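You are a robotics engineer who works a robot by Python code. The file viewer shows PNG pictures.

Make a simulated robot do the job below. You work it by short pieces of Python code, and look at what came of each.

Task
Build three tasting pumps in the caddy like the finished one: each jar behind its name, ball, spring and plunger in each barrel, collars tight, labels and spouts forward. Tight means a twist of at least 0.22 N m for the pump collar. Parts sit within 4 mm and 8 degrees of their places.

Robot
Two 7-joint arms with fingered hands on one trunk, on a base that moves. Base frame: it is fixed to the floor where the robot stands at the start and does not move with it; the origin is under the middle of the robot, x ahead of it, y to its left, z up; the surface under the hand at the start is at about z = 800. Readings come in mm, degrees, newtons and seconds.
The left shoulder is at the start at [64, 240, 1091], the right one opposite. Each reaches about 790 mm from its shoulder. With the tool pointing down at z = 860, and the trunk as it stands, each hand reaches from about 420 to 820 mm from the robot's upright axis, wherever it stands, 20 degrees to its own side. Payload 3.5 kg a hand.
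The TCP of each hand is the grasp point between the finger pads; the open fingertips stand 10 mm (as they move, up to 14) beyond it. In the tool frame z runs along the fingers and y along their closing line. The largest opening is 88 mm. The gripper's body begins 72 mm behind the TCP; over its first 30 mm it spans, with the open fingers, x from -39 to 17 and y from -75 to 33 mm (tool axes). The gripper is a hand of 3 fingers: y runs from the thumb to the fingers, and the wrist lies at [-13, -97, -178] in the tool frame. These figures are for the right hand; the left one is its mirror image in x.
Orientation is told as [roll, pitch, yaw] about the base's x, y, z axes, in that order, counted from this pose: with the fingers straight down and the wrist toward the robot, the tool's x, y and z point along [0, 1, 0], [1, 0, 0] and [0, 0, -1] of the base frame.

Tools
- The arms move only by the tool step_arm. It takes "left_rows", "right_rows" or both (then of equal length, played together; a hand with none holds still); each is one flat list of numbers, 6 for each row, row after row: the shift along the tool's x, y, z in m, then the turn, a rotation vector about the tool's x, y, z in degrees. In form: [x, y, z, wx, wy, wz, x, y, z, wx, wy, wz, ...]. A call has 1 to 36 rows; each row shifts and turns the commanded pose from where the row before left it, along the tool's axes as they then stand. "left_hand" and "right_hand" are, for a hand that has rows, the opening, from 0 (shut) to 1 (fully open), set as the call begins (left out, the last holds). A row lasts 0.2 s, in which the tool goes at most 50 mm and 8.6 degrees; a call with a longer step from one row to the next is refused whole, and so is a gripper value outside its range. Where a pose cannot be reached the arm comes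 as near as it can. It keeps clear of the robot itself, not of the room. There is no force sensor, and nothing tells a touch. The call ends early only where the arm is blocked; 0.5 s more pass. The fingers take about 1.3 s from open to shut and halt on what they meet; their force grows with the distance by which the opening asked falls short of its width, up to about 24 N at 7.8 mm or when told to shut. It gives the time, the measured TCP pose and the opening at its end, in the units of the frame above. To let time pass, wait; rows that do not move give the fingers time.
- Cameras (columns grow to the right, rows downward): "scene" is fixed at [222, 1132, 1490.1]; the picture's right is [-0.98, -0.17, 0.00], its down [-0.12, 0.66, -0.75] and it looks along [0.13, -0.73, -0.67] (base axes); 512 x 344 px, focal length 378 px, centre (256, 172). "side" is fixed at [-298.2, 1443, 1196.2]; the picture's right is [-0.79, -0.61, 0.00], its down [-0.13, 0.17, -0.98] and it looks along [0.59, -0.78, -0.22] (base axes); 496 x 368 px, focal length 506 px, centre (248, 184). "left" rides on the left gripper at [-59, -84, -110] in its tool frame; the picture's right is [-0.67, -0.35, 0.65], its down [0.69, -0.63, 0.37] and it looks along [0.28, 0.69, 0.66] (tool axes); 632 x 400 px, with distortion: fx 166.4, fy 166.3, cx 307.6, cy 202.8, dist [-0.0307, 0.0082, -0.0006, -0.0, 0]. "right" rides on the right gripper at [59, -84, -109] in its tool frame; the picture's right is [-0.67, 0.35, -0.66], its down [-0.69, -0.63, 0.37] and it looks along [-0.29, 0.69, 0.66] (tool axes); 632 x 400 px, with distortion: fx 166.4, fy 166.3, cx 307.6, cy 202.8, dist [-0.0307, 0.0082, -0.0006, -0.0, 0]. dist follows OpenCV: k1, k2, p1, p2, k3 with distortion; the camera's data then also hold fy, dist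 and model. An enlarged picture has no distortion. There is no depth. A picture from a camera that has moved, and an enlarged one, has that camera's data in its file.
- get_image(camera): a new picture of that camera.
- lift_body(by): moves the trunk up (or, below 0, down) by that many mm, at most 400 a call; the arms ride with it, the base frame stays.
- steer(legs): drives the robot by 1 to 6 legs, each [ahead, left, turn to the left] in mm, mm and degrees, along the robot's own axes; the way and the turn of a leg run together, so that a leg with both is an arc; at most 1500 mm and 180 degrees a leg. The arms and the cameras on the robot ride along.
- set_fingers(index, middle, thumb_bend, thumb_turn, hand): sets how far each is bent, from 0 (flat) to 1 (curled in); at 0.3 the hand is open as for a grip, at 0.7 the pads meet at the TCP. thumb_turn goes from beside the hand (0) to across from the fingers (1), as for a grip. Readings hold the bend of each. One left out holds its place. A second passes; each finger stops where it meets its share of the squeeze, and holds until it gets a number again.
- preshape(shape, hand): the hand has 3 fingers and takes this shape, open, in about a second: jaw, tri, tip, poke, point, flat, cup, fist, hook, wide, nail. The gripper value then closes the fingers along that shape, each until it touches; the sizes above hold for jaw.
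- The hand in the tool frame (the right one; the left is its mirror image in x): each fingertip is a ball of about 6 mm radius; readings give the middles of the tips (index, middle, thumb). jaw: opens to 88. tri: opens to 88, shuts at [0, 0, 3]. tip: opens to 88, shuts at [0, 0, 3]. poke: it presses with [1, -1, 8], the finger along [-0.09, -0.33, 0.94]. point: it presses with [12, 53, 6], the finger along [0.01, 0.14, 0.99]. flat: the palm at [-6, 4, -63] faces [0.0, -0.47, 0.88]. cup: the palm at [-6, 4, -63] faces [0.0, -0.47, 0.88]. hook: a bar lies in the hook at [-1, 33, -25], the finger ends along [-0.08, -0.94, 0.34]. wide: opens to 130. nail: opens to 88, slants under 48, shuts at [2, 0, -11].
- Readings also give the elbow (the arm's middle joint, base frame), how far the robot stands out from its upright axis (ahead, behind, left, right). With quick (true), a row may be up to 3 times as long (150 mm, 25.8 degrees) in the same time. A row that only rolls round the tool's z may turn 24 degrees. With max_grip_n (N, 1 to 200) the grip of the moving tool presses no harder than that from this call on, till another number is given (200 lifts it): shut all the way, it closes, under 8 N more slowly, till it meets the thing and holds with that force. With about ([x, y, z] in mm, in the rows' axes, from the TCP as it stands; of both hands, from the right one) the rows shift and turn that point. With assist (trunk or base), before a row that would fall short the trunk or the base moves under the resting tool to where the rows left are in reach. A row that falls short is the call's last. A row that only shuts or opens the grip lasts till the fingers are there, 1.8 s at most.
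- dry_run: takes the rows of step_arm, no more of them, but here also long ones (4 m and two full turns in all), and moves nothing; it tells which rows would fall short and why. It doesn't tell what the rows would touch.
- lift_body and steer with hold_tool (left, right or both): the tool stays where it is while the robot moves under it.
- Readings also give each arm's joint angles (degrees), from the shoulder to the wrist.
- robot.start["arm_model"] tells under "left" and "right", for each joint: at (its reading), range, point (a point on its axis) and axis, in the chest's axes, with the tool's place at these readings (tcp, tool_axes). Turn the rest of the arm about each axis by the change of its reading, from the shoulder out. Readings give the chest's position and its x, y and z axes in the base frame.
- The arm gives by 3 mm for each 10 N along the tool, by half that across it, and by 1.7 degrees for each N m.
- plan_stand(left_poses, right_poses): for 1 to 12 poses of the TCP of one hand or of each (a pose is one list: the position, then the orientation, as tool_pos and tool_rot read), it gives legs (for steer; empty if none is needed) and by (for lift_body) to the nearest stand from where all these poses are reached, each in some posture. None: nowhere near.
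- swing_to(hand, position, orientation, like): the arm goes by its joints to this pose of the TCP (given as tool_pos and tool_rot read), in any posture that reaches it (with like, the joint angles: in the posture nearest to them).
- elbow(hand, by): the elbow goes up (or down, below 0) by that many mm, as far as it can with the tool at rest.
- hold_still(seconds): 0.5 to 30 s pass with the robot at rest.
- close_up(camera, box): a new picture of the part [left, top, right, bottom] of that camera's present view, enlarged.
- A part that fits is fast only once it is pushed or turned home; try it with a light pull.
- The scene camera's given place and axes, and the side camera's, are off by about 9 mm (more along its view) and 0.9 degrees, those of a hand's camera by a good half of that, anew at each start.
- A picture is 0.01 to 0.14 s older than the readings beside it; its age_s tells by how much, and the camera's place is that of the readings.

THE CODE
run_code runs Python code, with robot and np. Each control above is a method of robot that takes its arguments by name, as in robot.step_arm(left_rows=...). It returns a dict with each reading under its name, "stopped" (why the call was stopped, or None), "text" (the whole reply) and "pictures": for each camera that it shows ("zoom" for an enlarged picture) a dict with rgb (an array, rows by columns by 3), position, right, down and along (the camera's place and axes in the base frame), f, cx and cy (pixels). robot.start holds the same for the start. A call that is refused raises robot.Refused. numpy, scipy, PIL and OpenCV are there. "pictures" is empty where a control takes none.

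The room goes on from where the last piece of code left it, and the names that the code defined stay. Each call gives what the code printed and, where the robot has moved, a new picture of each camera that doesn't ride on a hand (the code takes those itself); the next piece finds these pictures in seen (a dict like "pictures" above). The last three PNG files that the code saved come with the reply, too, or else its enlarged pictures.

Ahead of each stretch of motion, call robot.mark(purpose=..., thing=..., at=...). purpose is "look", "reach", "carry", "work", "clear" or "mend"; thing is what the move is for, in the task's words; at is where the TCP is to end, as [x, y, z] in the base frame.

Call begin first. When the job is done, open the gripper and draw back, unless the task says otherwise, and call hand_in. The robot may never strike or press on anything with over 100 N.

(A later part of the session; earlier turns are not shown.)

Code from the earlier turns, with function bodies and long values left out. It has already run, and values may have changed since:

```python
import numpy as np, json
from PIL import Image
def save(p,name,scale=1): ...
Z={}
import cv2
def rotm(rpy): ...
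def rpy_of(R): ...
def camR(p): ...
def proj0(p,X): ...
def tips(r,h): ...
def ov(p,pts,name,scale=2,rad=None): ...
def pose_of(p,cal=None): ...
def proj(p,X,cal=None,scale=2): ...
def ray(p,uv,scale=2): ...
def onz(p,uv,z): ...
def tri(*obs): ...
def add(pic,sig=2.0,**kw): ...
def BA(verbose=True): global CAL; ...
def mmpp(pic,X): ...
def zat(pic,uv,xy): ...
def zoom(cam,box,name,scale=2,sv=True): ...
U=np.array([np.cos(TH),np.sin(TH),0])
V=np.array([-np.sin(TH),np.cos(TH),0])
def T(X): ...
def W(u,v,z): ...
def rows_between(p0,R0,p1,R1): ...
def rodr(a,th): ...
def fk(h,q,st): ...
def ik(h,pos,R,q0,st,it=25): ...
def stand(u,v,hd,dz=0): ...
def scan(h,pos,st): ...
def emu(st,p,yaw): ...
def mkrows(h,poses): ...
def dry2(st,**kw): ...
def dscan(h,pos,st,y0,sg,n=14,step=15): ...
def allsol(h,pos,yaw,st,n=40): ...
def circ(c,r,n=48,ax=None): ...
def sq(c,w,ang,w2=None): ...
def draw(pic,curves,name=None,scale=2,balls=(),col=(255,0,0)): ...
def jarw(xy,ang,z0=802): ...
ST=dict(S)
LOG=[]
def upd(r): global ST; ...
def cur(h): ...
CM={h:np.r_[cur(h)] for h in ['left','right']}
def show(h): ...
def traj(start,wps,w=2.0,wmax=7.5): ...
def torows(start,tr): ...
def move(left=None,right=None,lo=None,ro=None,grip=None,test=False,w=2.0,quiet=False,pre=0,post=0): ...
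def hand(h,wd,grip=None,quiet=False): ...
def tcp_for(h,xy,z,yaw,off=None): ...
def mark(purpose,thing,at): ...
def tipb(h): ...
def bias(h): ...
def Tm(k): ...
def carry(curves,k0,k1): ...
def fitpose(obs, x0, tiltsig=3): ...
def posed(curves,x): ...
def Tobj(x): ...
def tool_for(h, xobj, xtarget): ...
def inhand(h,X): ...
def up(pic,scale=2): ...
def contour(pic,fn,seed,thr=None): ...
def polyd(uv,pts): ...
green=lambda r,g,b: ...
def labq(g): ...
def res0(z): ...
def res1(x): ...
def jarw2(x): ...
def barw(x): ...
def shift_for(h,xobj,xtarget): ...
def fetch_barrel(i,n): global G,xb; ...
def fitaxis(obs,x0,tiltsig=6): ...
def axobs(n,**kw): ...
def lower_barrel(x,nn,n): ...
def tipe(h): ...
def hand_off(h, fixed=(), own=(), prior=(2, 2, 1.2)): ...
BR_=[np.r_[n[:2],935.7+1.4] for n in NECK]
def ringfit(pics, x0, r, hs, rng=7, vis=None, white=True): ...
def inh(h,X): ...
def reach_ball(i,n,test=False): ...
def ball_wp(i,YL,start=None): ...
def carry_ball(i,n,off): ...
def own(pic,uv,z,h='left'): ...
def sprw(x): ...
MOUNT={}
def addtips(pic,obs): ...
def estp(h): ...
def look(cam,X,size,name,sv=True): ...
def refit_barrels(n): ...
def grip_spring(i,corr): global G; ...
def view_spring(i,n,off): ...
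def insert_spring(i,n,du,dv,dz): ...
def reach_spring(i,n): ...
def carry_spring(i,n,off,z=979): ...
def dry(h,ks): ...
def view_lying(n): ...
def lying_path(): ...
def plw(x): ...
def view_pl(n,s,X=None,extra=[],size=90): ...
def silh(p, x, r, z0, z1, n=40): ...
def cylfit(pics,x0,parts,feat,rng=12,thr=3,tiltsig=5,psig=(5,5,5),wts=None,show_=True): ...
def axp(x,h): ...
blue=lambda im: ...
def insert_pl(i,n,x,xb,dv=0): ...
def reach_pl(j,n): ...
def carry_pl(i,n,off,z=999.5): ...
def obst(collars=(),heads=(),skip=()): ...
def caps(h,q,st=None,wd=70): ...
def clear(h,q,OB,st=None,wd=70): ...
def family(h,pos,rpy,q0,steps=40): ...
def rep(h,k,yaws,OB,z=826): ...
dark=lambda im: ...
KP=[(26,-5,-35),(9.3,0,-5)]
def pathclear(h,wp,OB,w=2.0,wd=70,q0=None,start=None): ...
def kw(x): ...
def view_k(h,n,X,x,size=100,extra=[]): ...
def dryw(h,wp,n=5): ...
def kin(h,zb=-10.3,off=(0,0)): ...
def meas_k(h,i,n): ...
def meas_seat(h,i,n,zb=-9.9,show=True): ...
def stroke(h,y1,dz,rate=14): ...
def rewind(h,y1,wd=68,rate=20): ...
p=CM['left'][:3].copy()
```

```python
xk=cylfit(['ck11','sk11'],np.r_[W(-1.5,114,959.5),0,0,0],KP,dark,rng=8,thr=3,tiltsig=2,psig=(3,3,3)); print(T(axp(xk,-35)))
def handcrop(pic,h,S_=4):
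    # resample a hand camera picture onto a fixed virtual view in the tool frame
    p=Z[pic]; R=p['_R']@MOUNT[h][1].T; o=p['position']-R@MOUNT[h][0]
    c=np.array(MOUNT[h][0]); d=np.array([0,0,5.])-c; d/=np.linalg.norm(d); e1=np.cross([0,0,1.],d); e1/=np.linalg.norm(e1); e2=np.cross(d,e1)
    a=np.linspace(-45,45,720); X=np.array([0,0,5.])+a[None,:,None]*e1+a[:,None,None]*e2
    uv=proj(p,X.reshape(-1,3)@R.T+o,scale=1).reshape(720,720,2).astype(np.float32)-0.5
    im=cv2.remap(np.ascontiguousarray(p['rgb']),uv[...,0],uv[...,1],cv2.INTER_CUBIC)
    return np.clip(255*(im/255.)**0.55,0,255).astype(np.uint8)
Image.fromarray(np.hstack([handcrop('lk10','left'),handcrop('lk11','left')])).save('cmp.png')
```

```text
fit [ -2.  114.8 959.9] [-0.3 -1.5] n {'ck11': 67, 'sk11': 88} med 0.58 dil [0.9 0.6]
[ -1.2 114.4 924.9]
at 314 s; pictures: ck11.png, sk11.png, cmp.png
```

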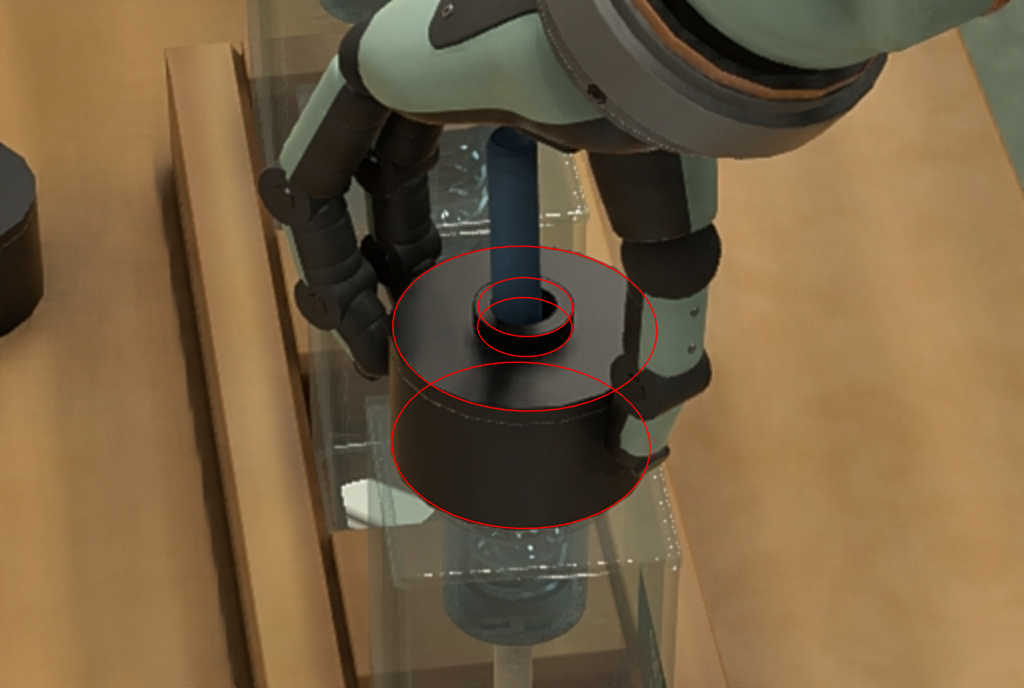

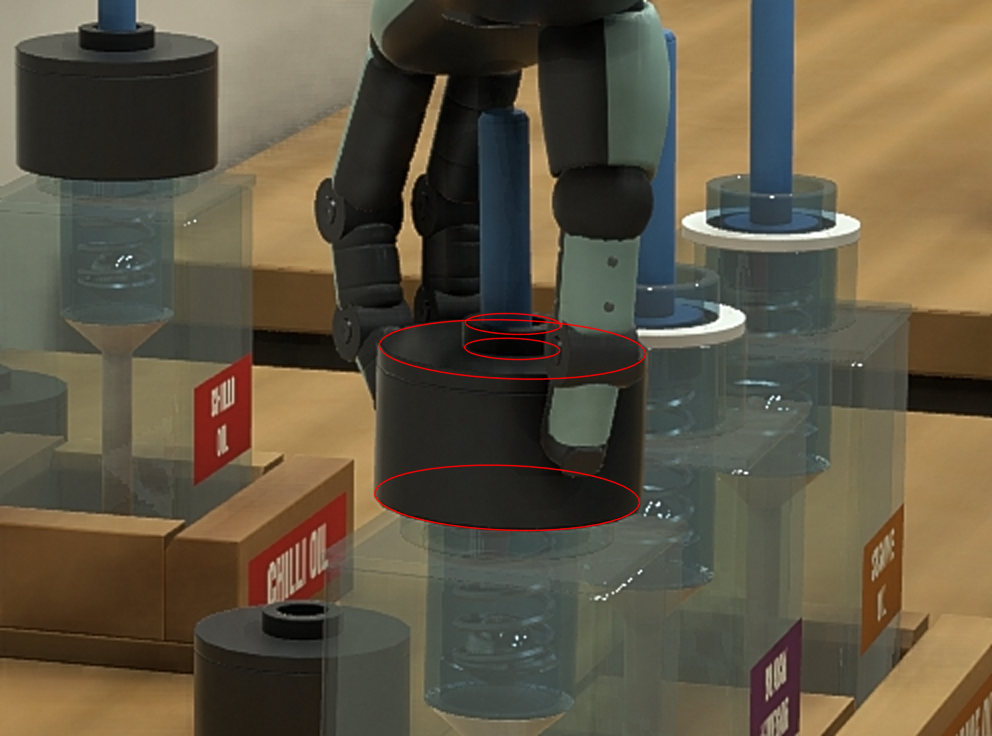

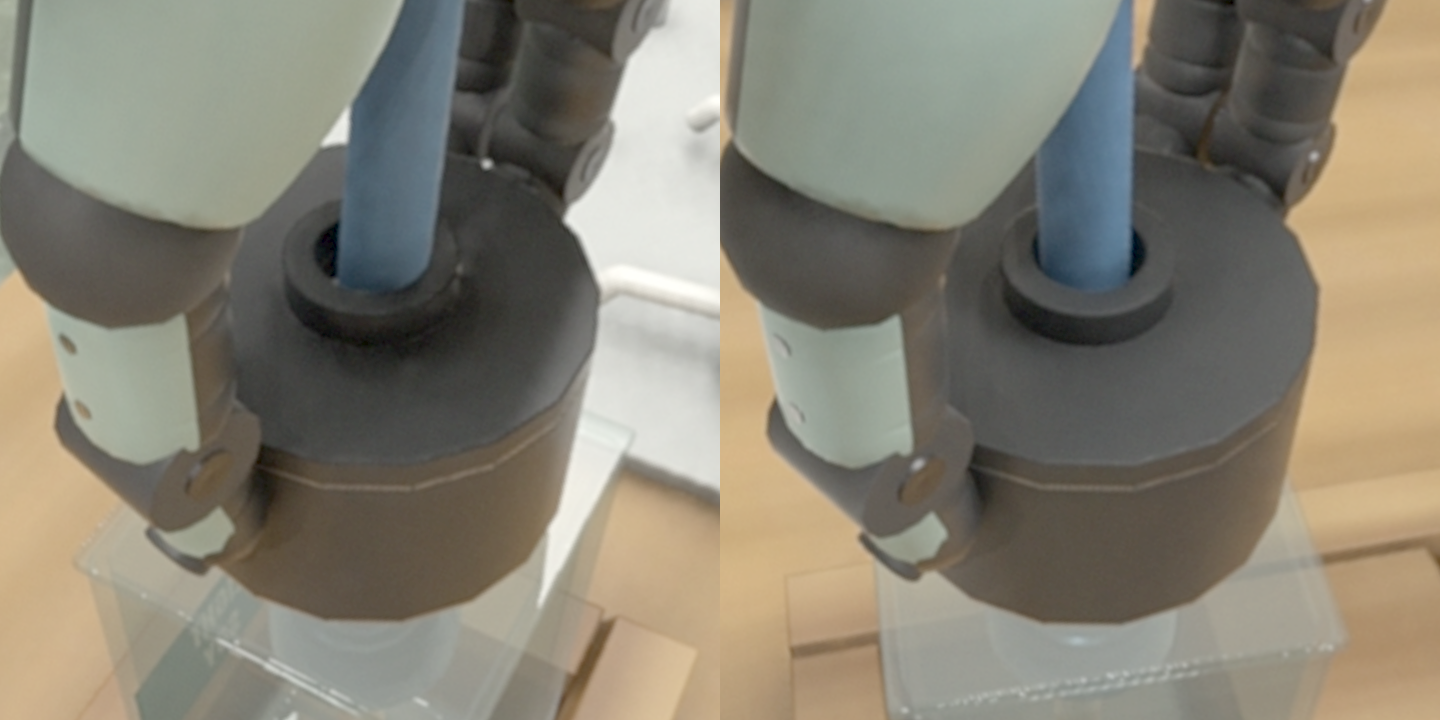

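```python
def stroke2(h,y1,du=0,dv=0,dz=0,rate=8):
    p=CM[h][:3]+du*U+dv*V-[0,0,dz]
    move(**{h:[(p,y1,40,rate)]},w=1.3)
XK={}
def check_k(h,i,n,prev,ref):
    c=h[0]; X=np.r_[BR_[i][:2],950]
    look('scene',X,120,'c'+n,sv=False); look('side',X,120,'s'+n,sv=False); look(h,X,130,c+n,sv=False)
    xk=cylfit(['c'+n,'s'+n],prev,KP,dark,rng=12,thr=3,tiltsig=2,psig=(3,3,3)); print('bottom',T(axp(xk,-35)))
    Image.fromarray(np.hstack([handcrop(ref,h),handcrop(c+n,h)])).save('cmp.png'); return xk
stroke2('left',-75,du=1.8,dz=0.4)
xk=check_k('left',2,'k12',np.r_[W(0,114,959),0,0,0],'lk11')
```

```text
left t 316.2 stop None pos [322.4 457.  945.2] T [  2.5 114.  945.2] rot [ -0.1   0.  -75.1] err [-0.1 -0.1 -1.2 -0.1  0.  -0.1] w 44.6 tips [[-4.2, 28.2, 3.8], [9.6, 27.2, 3.0], [-0.4, -30.4, 3.2]] q [111.  75. -98. 106. 156. -63. -48.] elb [  46.  644. 1192.]
fit [  0.3 114.2 958.9] [-0.4 -0.1] n {'ck12': 96, 'sk12': 91} med 0.66 dil [0.9 0.3]
bottom [  0.3 114.  923.9]
at 316 s; pictures: scene, side, ck12.png, sk12.png, cmp.png
```

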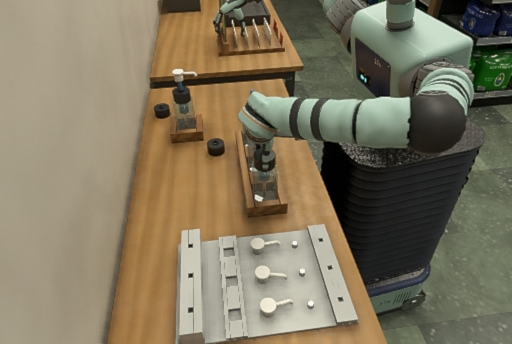

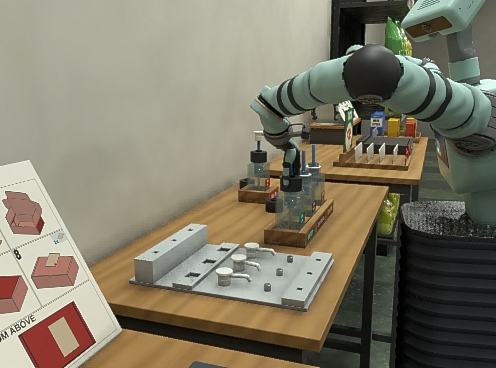

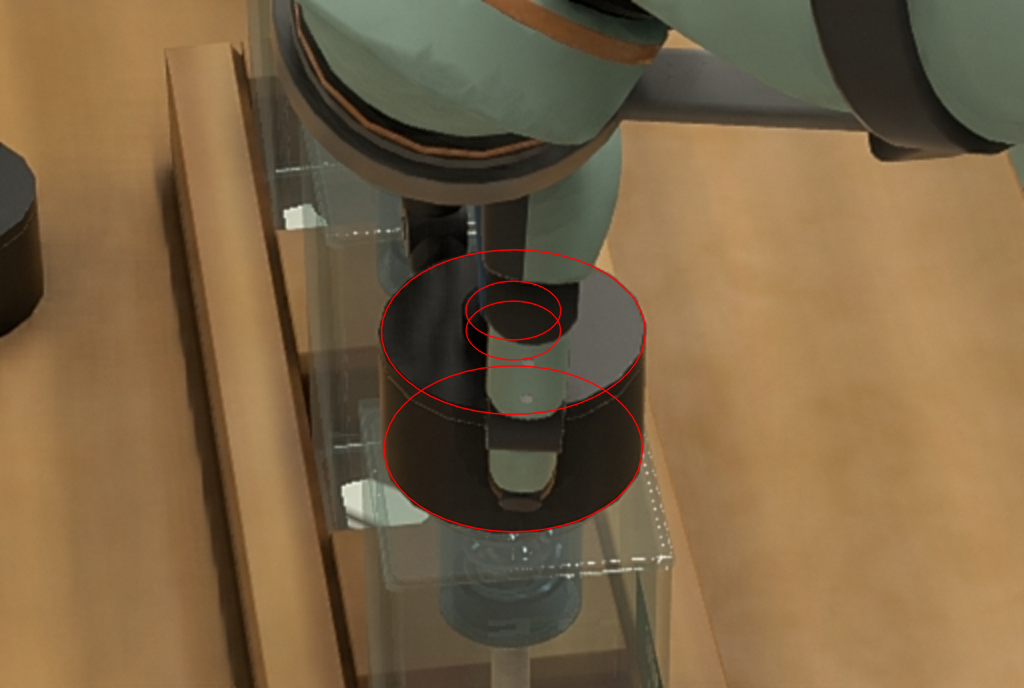

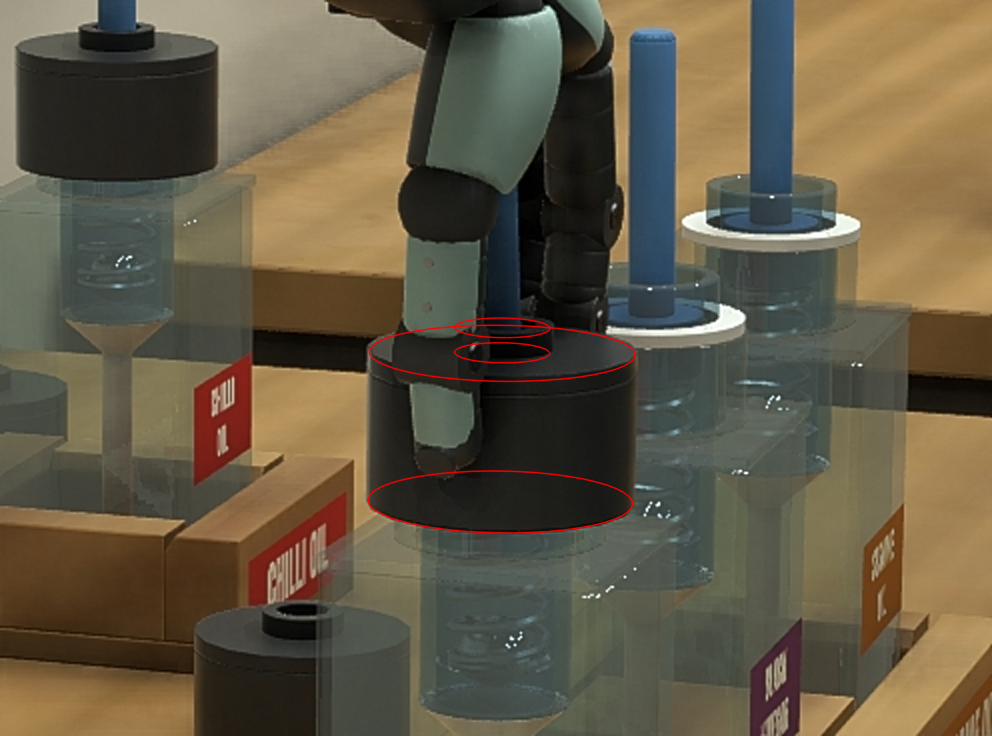

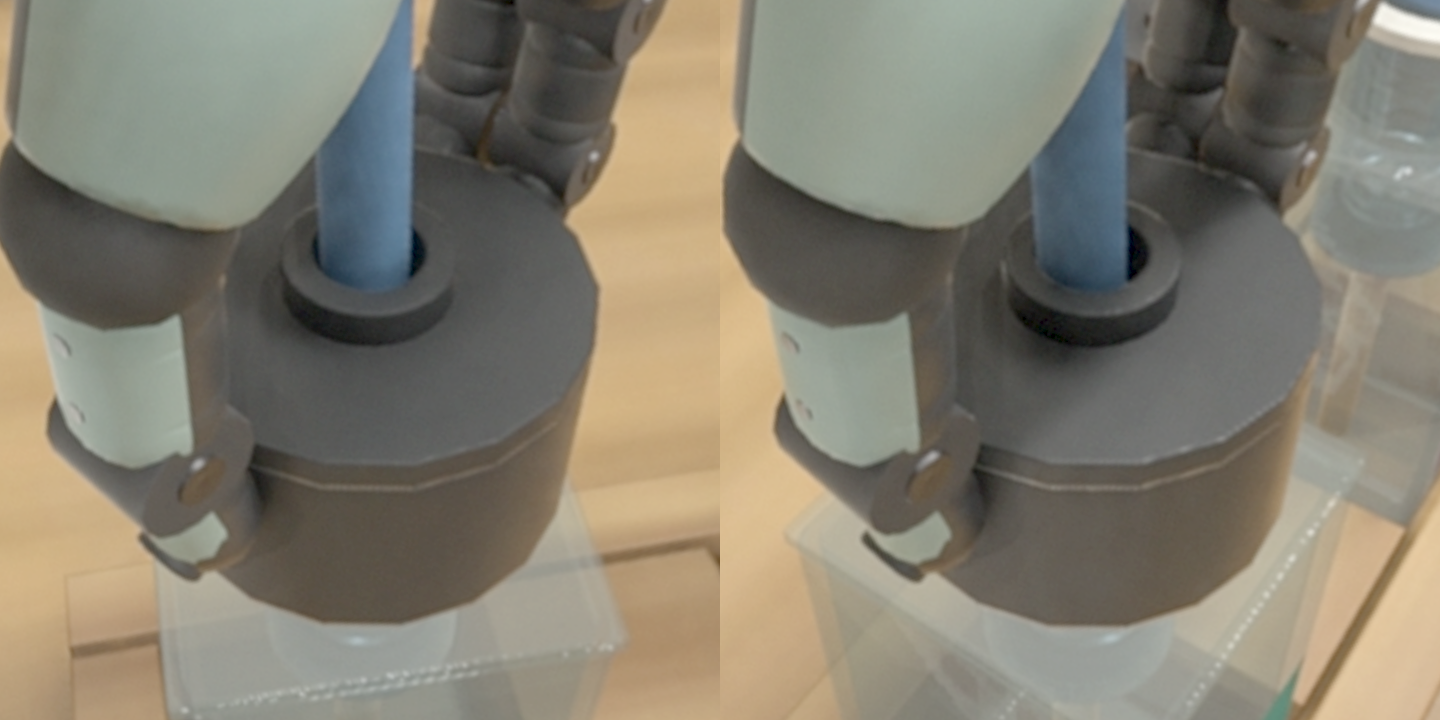

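```python
stroke2('left',-105,du=-0.3,dz=0.4)
xk=check_k('left',2,'k13',xk,'lk12')
```

```text
left t 317.8 stop None pos [321.9 457.  944.8] T [  2.1 114.1 944.8] rot [   0.     0.1 -104.9] err [-0.3 -0.  -1.2  0.   0.1  0.1] w 44.7 tips [[-4.2, 28.2, 3.8], [9.6, 27.2, 3.0], [-0.4, -30.4, 3.2]] q [ 95.  64. -76.  94. 163. -97. -55.] elb [  85.  639. 1142.]
fit [  0.3 115.4 958.4] [-0.7 -0.2] n {'ck13': 89, 'sk13': 69} med 0.5 dil [0.9 0.5]
bottom [  0.3 115.  923.4]
at 318 s; pictures: scene, side, ck13.png, sk13.png, cmp.png
```

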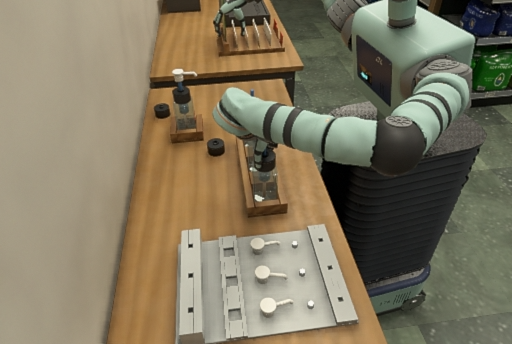

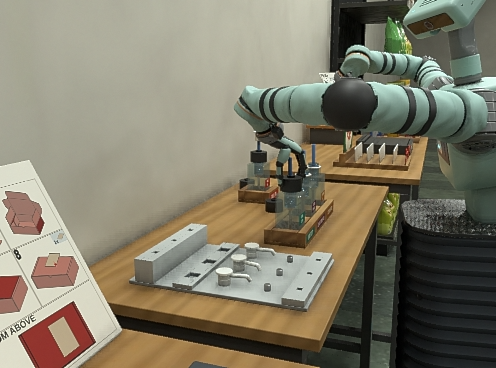

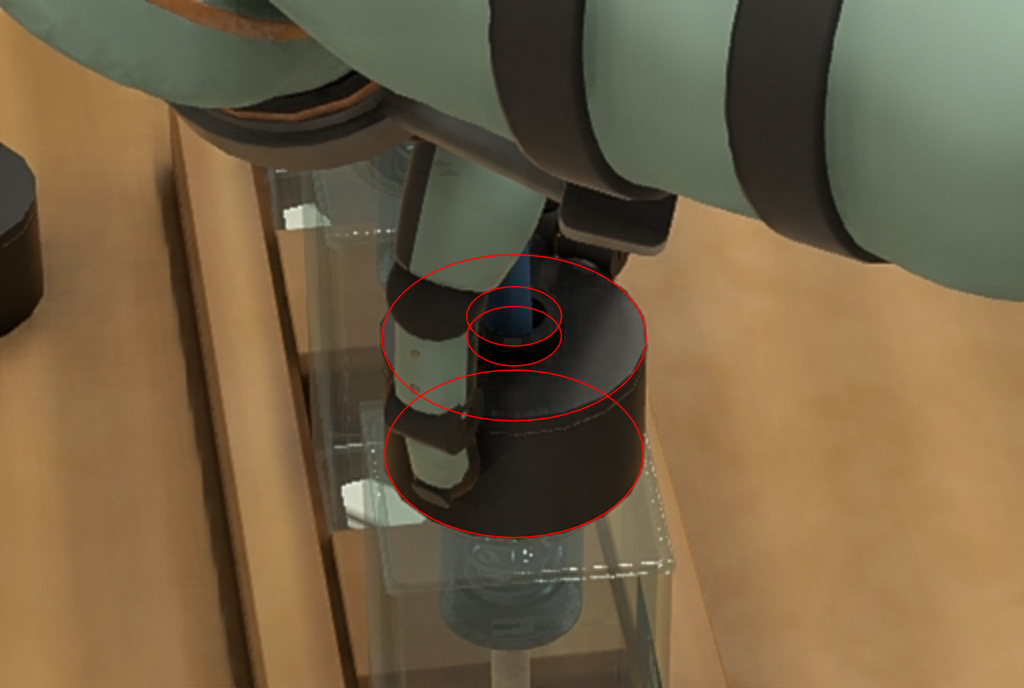

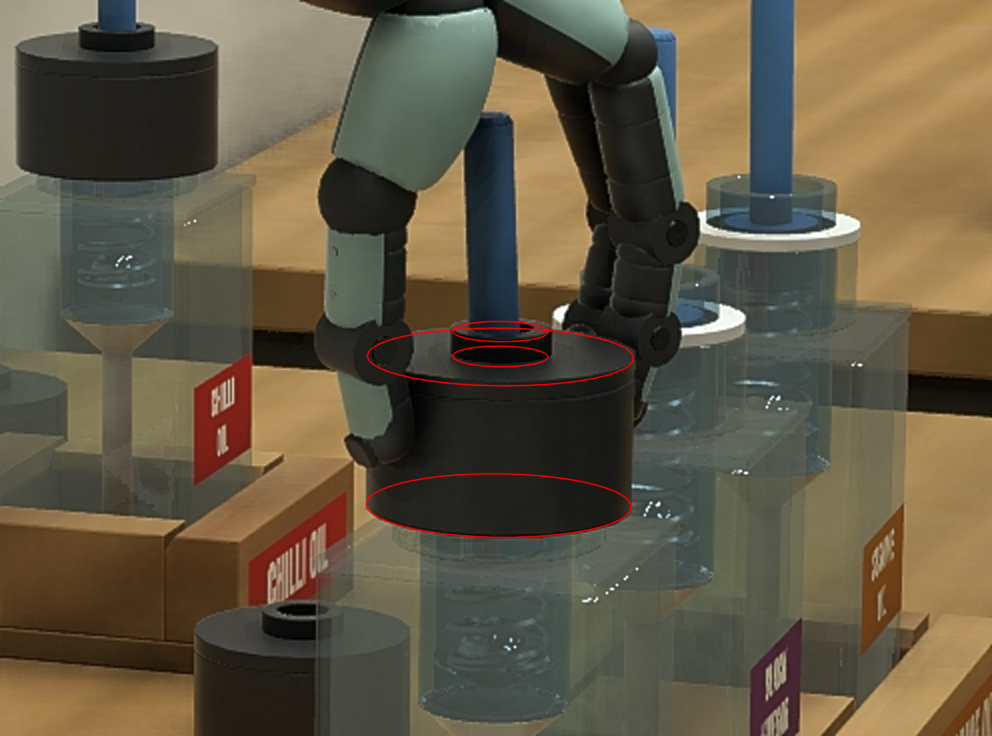

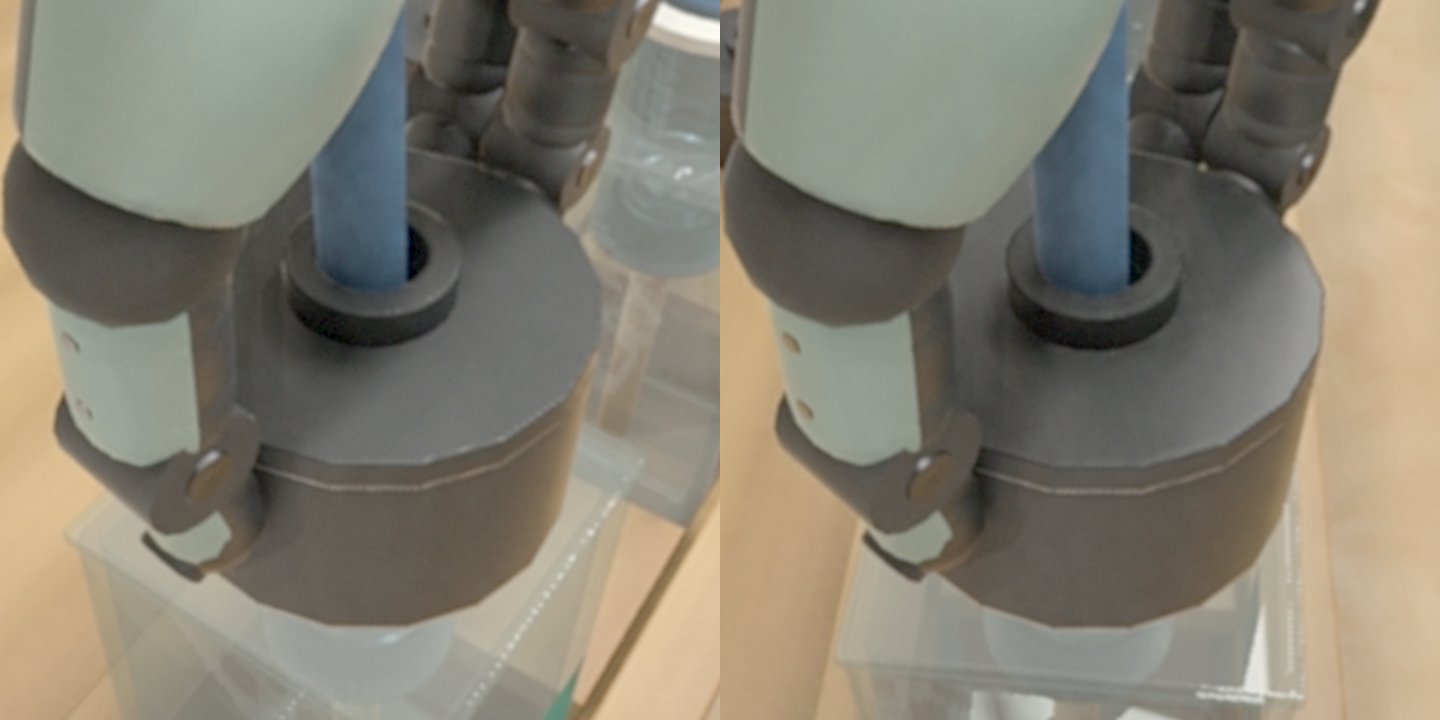

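```python
rewind('left',40)
hand('left',43.5,grip=14)
look('left',np.r_[BR_[2][:2],950],130,'lk14',sv=False)
stroke2('left',15,dz=0.3)
xk=check_k('left',2,'k15',xk,'lk14')
```

```text
left t 321.3 stop None pos [322.9 455.2 944.4] T [  2.5 112.1 944.4] rot [-0.1  0.  39.8] err [ 0.7 -1.8 -1.6 -0.1  0.  -0.2] w 70.7 tips [[-5.7, 40.1, 4.1], [8.8, 39.1, 2.7], [-0.3, -41.4, 3.3]] q [ 120.   67. -101.  133.   92.  -93.  139.] elb [  80.  621. 1225.]
left t 322.6 stop None pos [323.2 455.6 944.5] T [  2.9 112.4 944.5] rot [ 0.  -0.1 40.2] err [ 1.  -1.4 -1.5  0.  -0.1  0.2] w 44.7 tips [[-5.0, 28.4, 2.9], [8.7, 28.6, 2.6], [-0.9, -30.6, 2.9]] q [ 120.   67. -101.  132.   93.  -93.  139.] elb [  80.  619. 1230.]
left t 324.1 stop None pos [321.4 455.9 944.8] T [  1.3 113.2 944.8] rot [ 0.   0.1 15.1] err [-0.8 -1.1 -0.9  0.   0.1  0.1] w 45.6 tips [[-5.0, 28.4, 2.9], [9.7, 29.2, 2.9], [-0.4, -30.5, 3.6]] q [112.  76. -95. 134.  82. -75. 104.] elb [  32.  646. 1206.]
fit [  2.1 117.4 958.9] [-1.6  0.2] n {'ck15': 75, 'sk15': 76} med 0.5 dil [1.4 0.8]
bottom [  1.8 116.5 923.9]
at 324 s; pictures: scene, side, ck15.png, sk15.png, cmp.png
```

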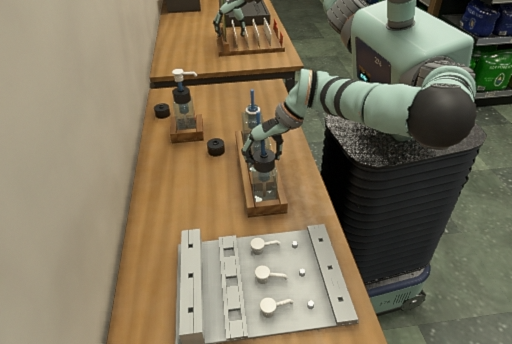

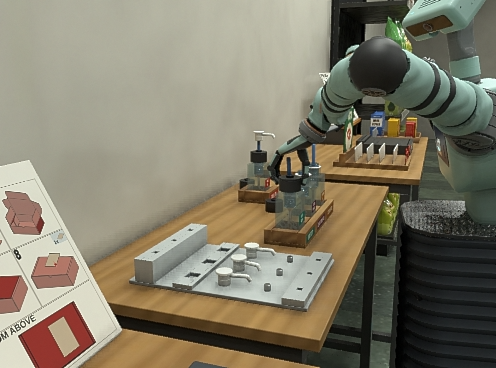

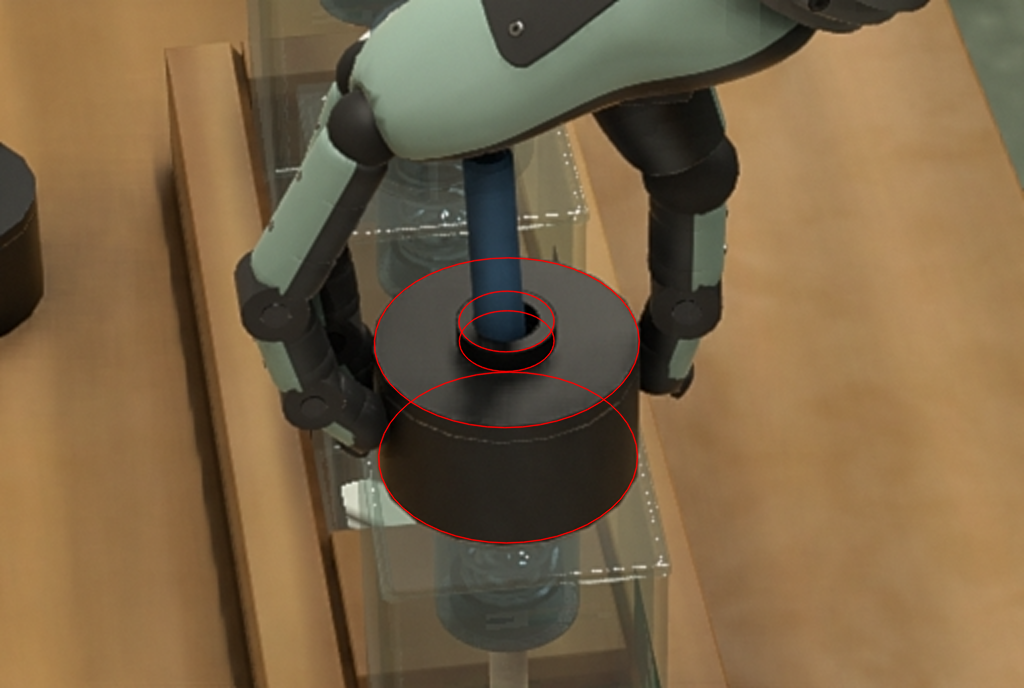

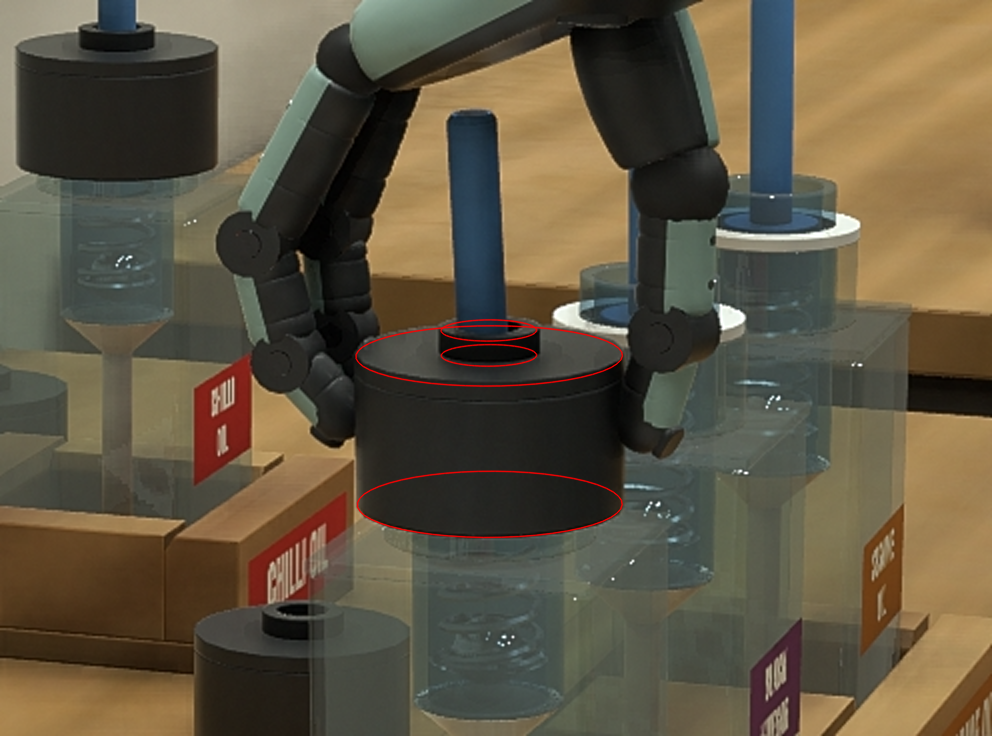

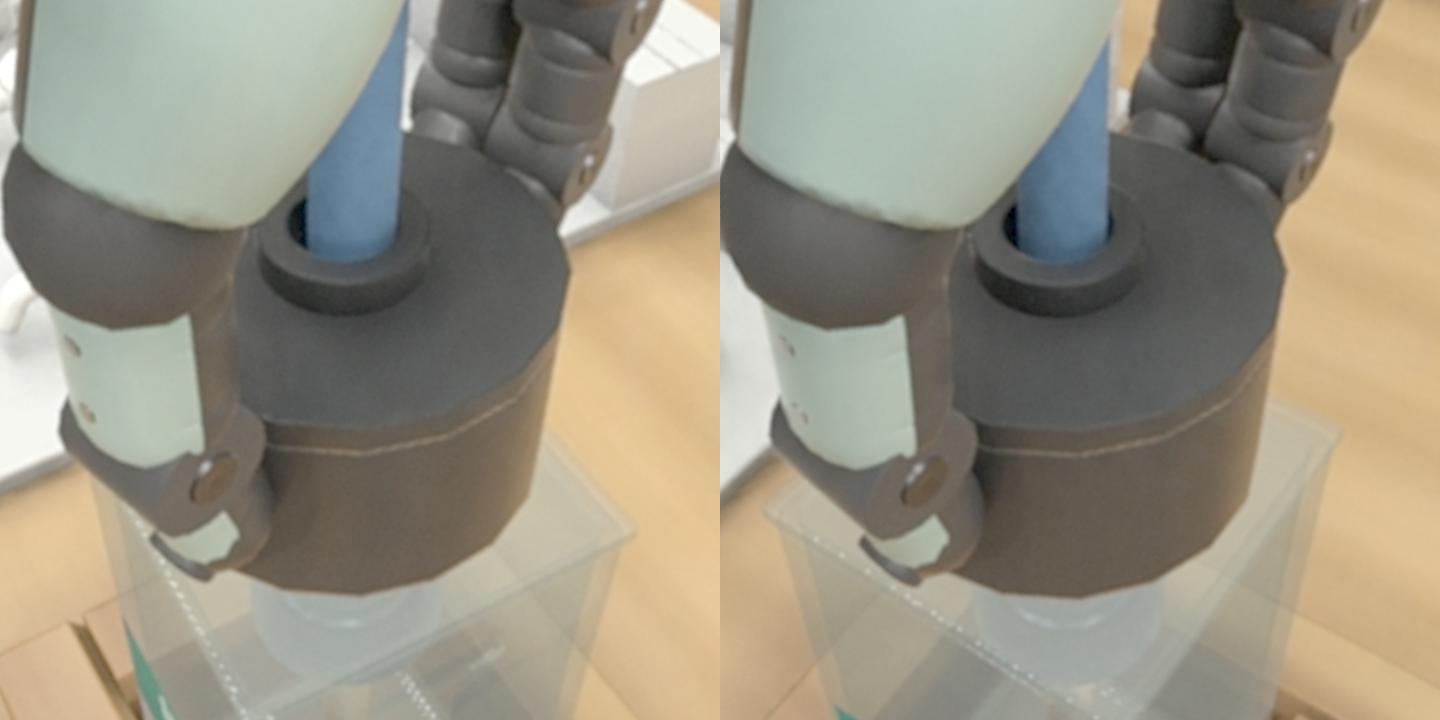

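```python
NEU={2:W(0.5,114.3,0)}
def arc(h,i,y1,off,dz=0,rate=8,bias_=(0,0)):
    y0=CM[h][5]; z0=CM[h][2]; n=max(2,int(abs(y1-y0)/10)); wp=[]
    for s in np.linspace(0,1,n+1)[1:]:
        y=y0+s*(y1-y0); p=NEU[i]-rotm([0,0,y])@np.array([off[0],off[1],0])-np.r_[bias_,0]; p[2]=z0-s*dz; wp.append((p,y,40,rate))
    move(**{h:wp},w=1.3)
print(inh('left',xk[:3]), T(CM['left'][:3]))
arc('left',2,-12,(4.0,0.3),dz=0.3,bias_=(-0.5,0))
xk=check_k('left',2,'k16',np.r_[W(0.5,114.3,958),0,0,0],'lk15')
```

```text
[  3.65664995  -0.18411657 -13.75366697] [  2.3 114.1 945.7]
left t 325.5 stop None pos [320.  452.5 944.4] T [ -1.1 110.3 944.4] rot [  0.   0. -12.] err [ 0.3 -0.4 -1.   0.   0.   0. ] w 45.3 tips [[-5.0, 28.4, 2.9], [9.1, 29.0, 3.1], [-0.7, -30.7, 1.8]] q [107.  82. -92. 131.  87. -54.  60.] elb [   7.  658. 1192.]
fit [  0.3 113.6 958.2] [-0.3 -0.1] n {'ck16': 77, 'sk16': 73} med 0.57 dil [1.1 0. ]
bottom [  0.3 113.4 923.2]
at 326 s; pictures: scene, side, ck16.png, sk16.png, cmp.png
```

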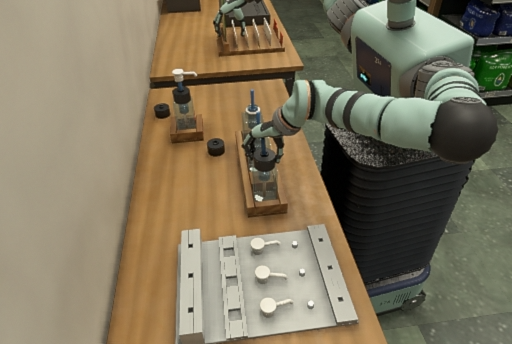

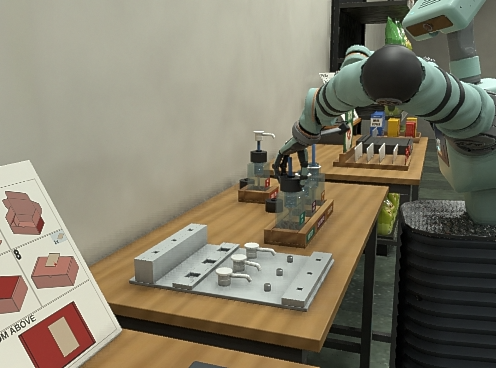

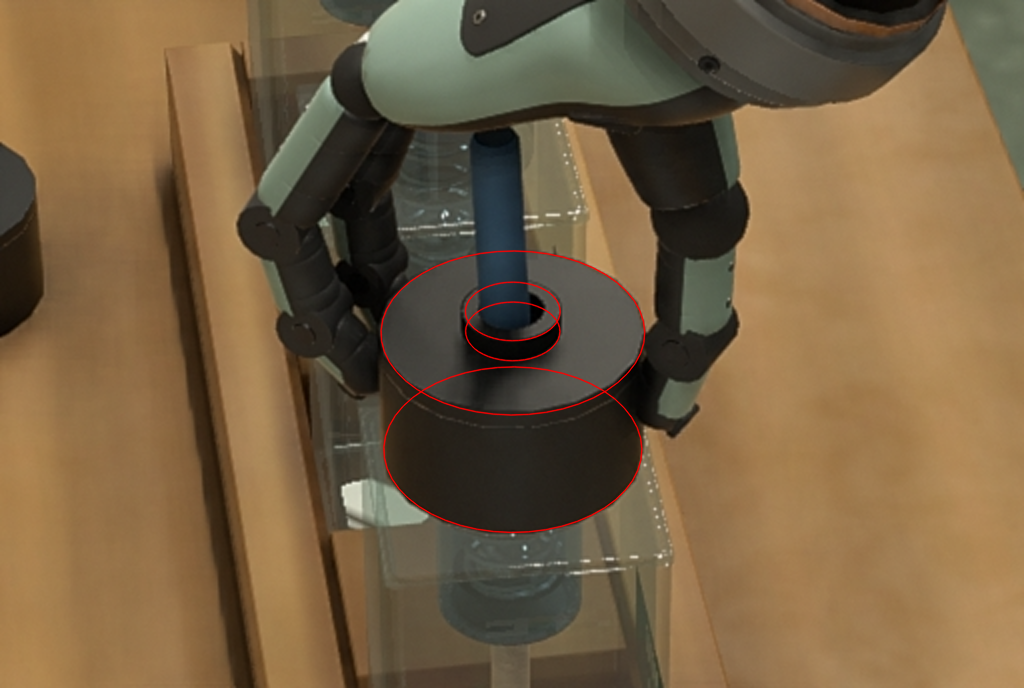

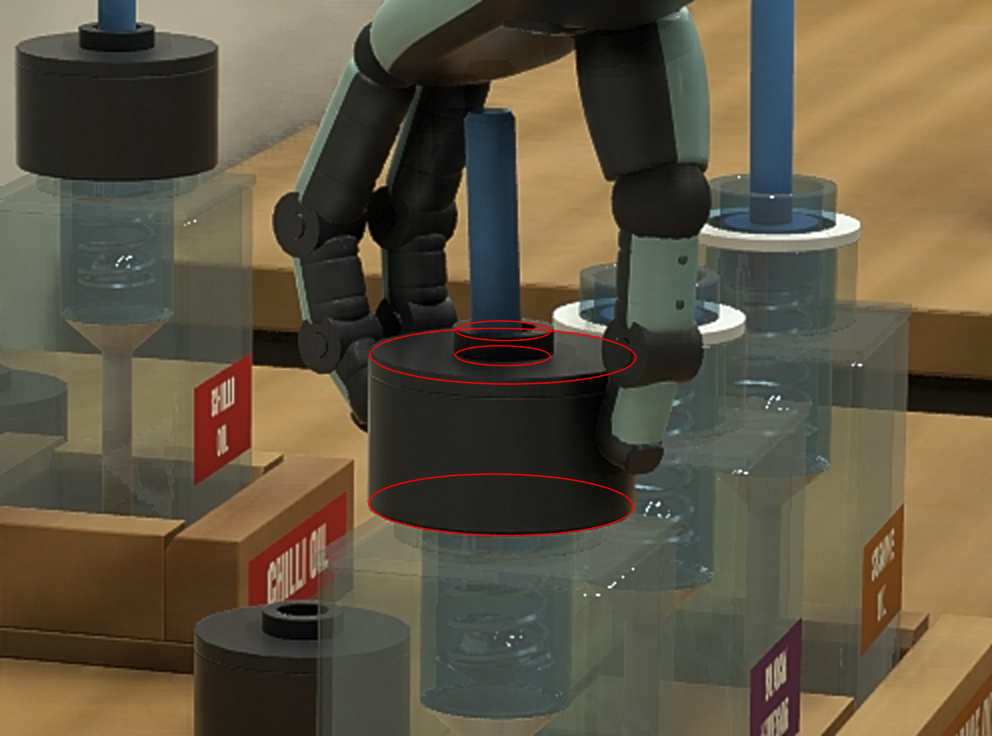

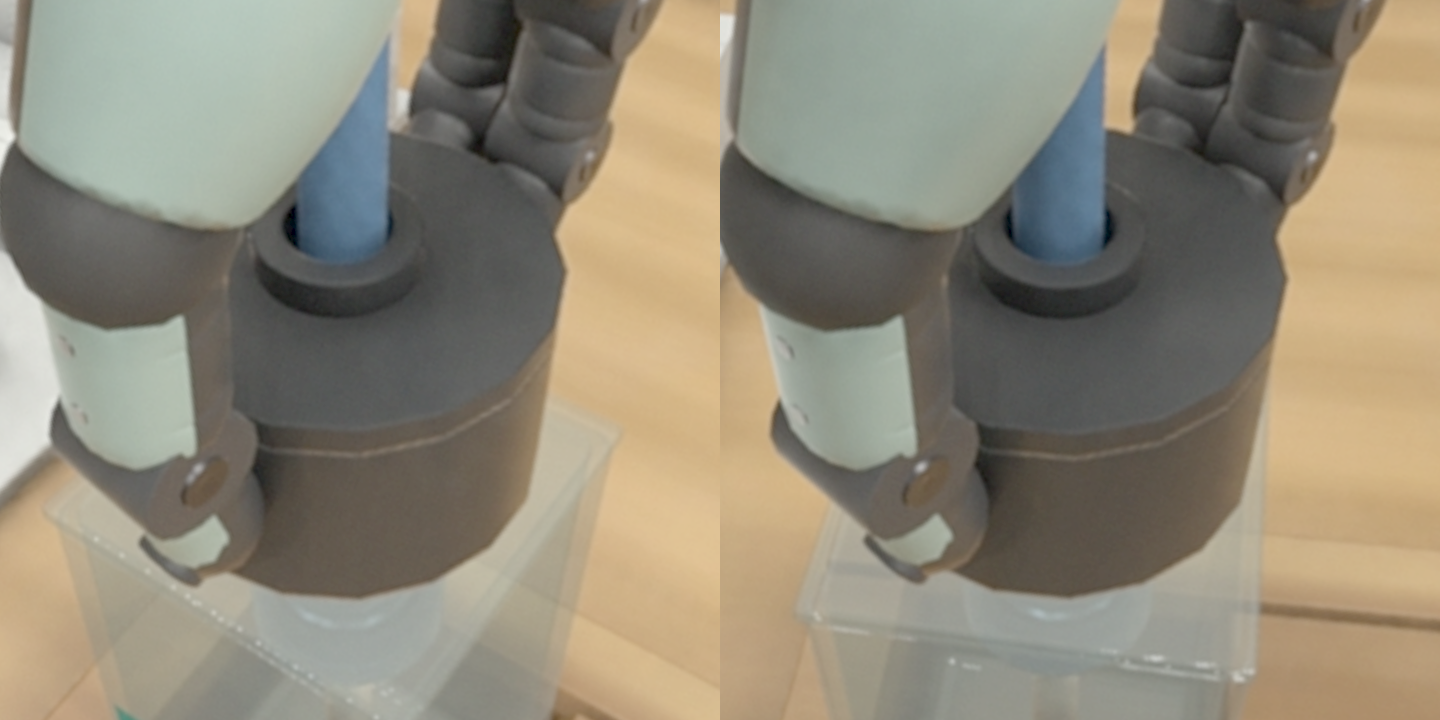

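```python
arc('left',2,-42,(3.6,0.3),dz=0.4,bias_=(-0.3,0))
xk=check_k('left',2,'k17',np.r_[W(0.5,114.3,958),0,0,0],'lk16')
```

```text
left t 327.0 stop None pos [318.8 454.1 943.6] T [ -1.7 112.2 943.6] rot [ -0.1   0.2 -42. ] err [ 0.8 -0.2 -1.4 -0.1  0.2  0. ] w 45.1 tips [[-5.0, 28.4, 2.9], [9.0, 29.4, 3.4], [-0.7, -30.7, 1.8]] q [103.  82. -88. 121. 120. -48.   1.] elb [   7.  659. 1181.]
fit [  0.8 114.2 958.2] [-0.3 -0.1] n {'ck17': 63, 'sk17': 92} med 0.49 dil [1.  0.6]
bottom [  0.8 114.  923.2]
at 327 s; pictures: scene, side, ck17.png, sk17.png, cmp.png
```

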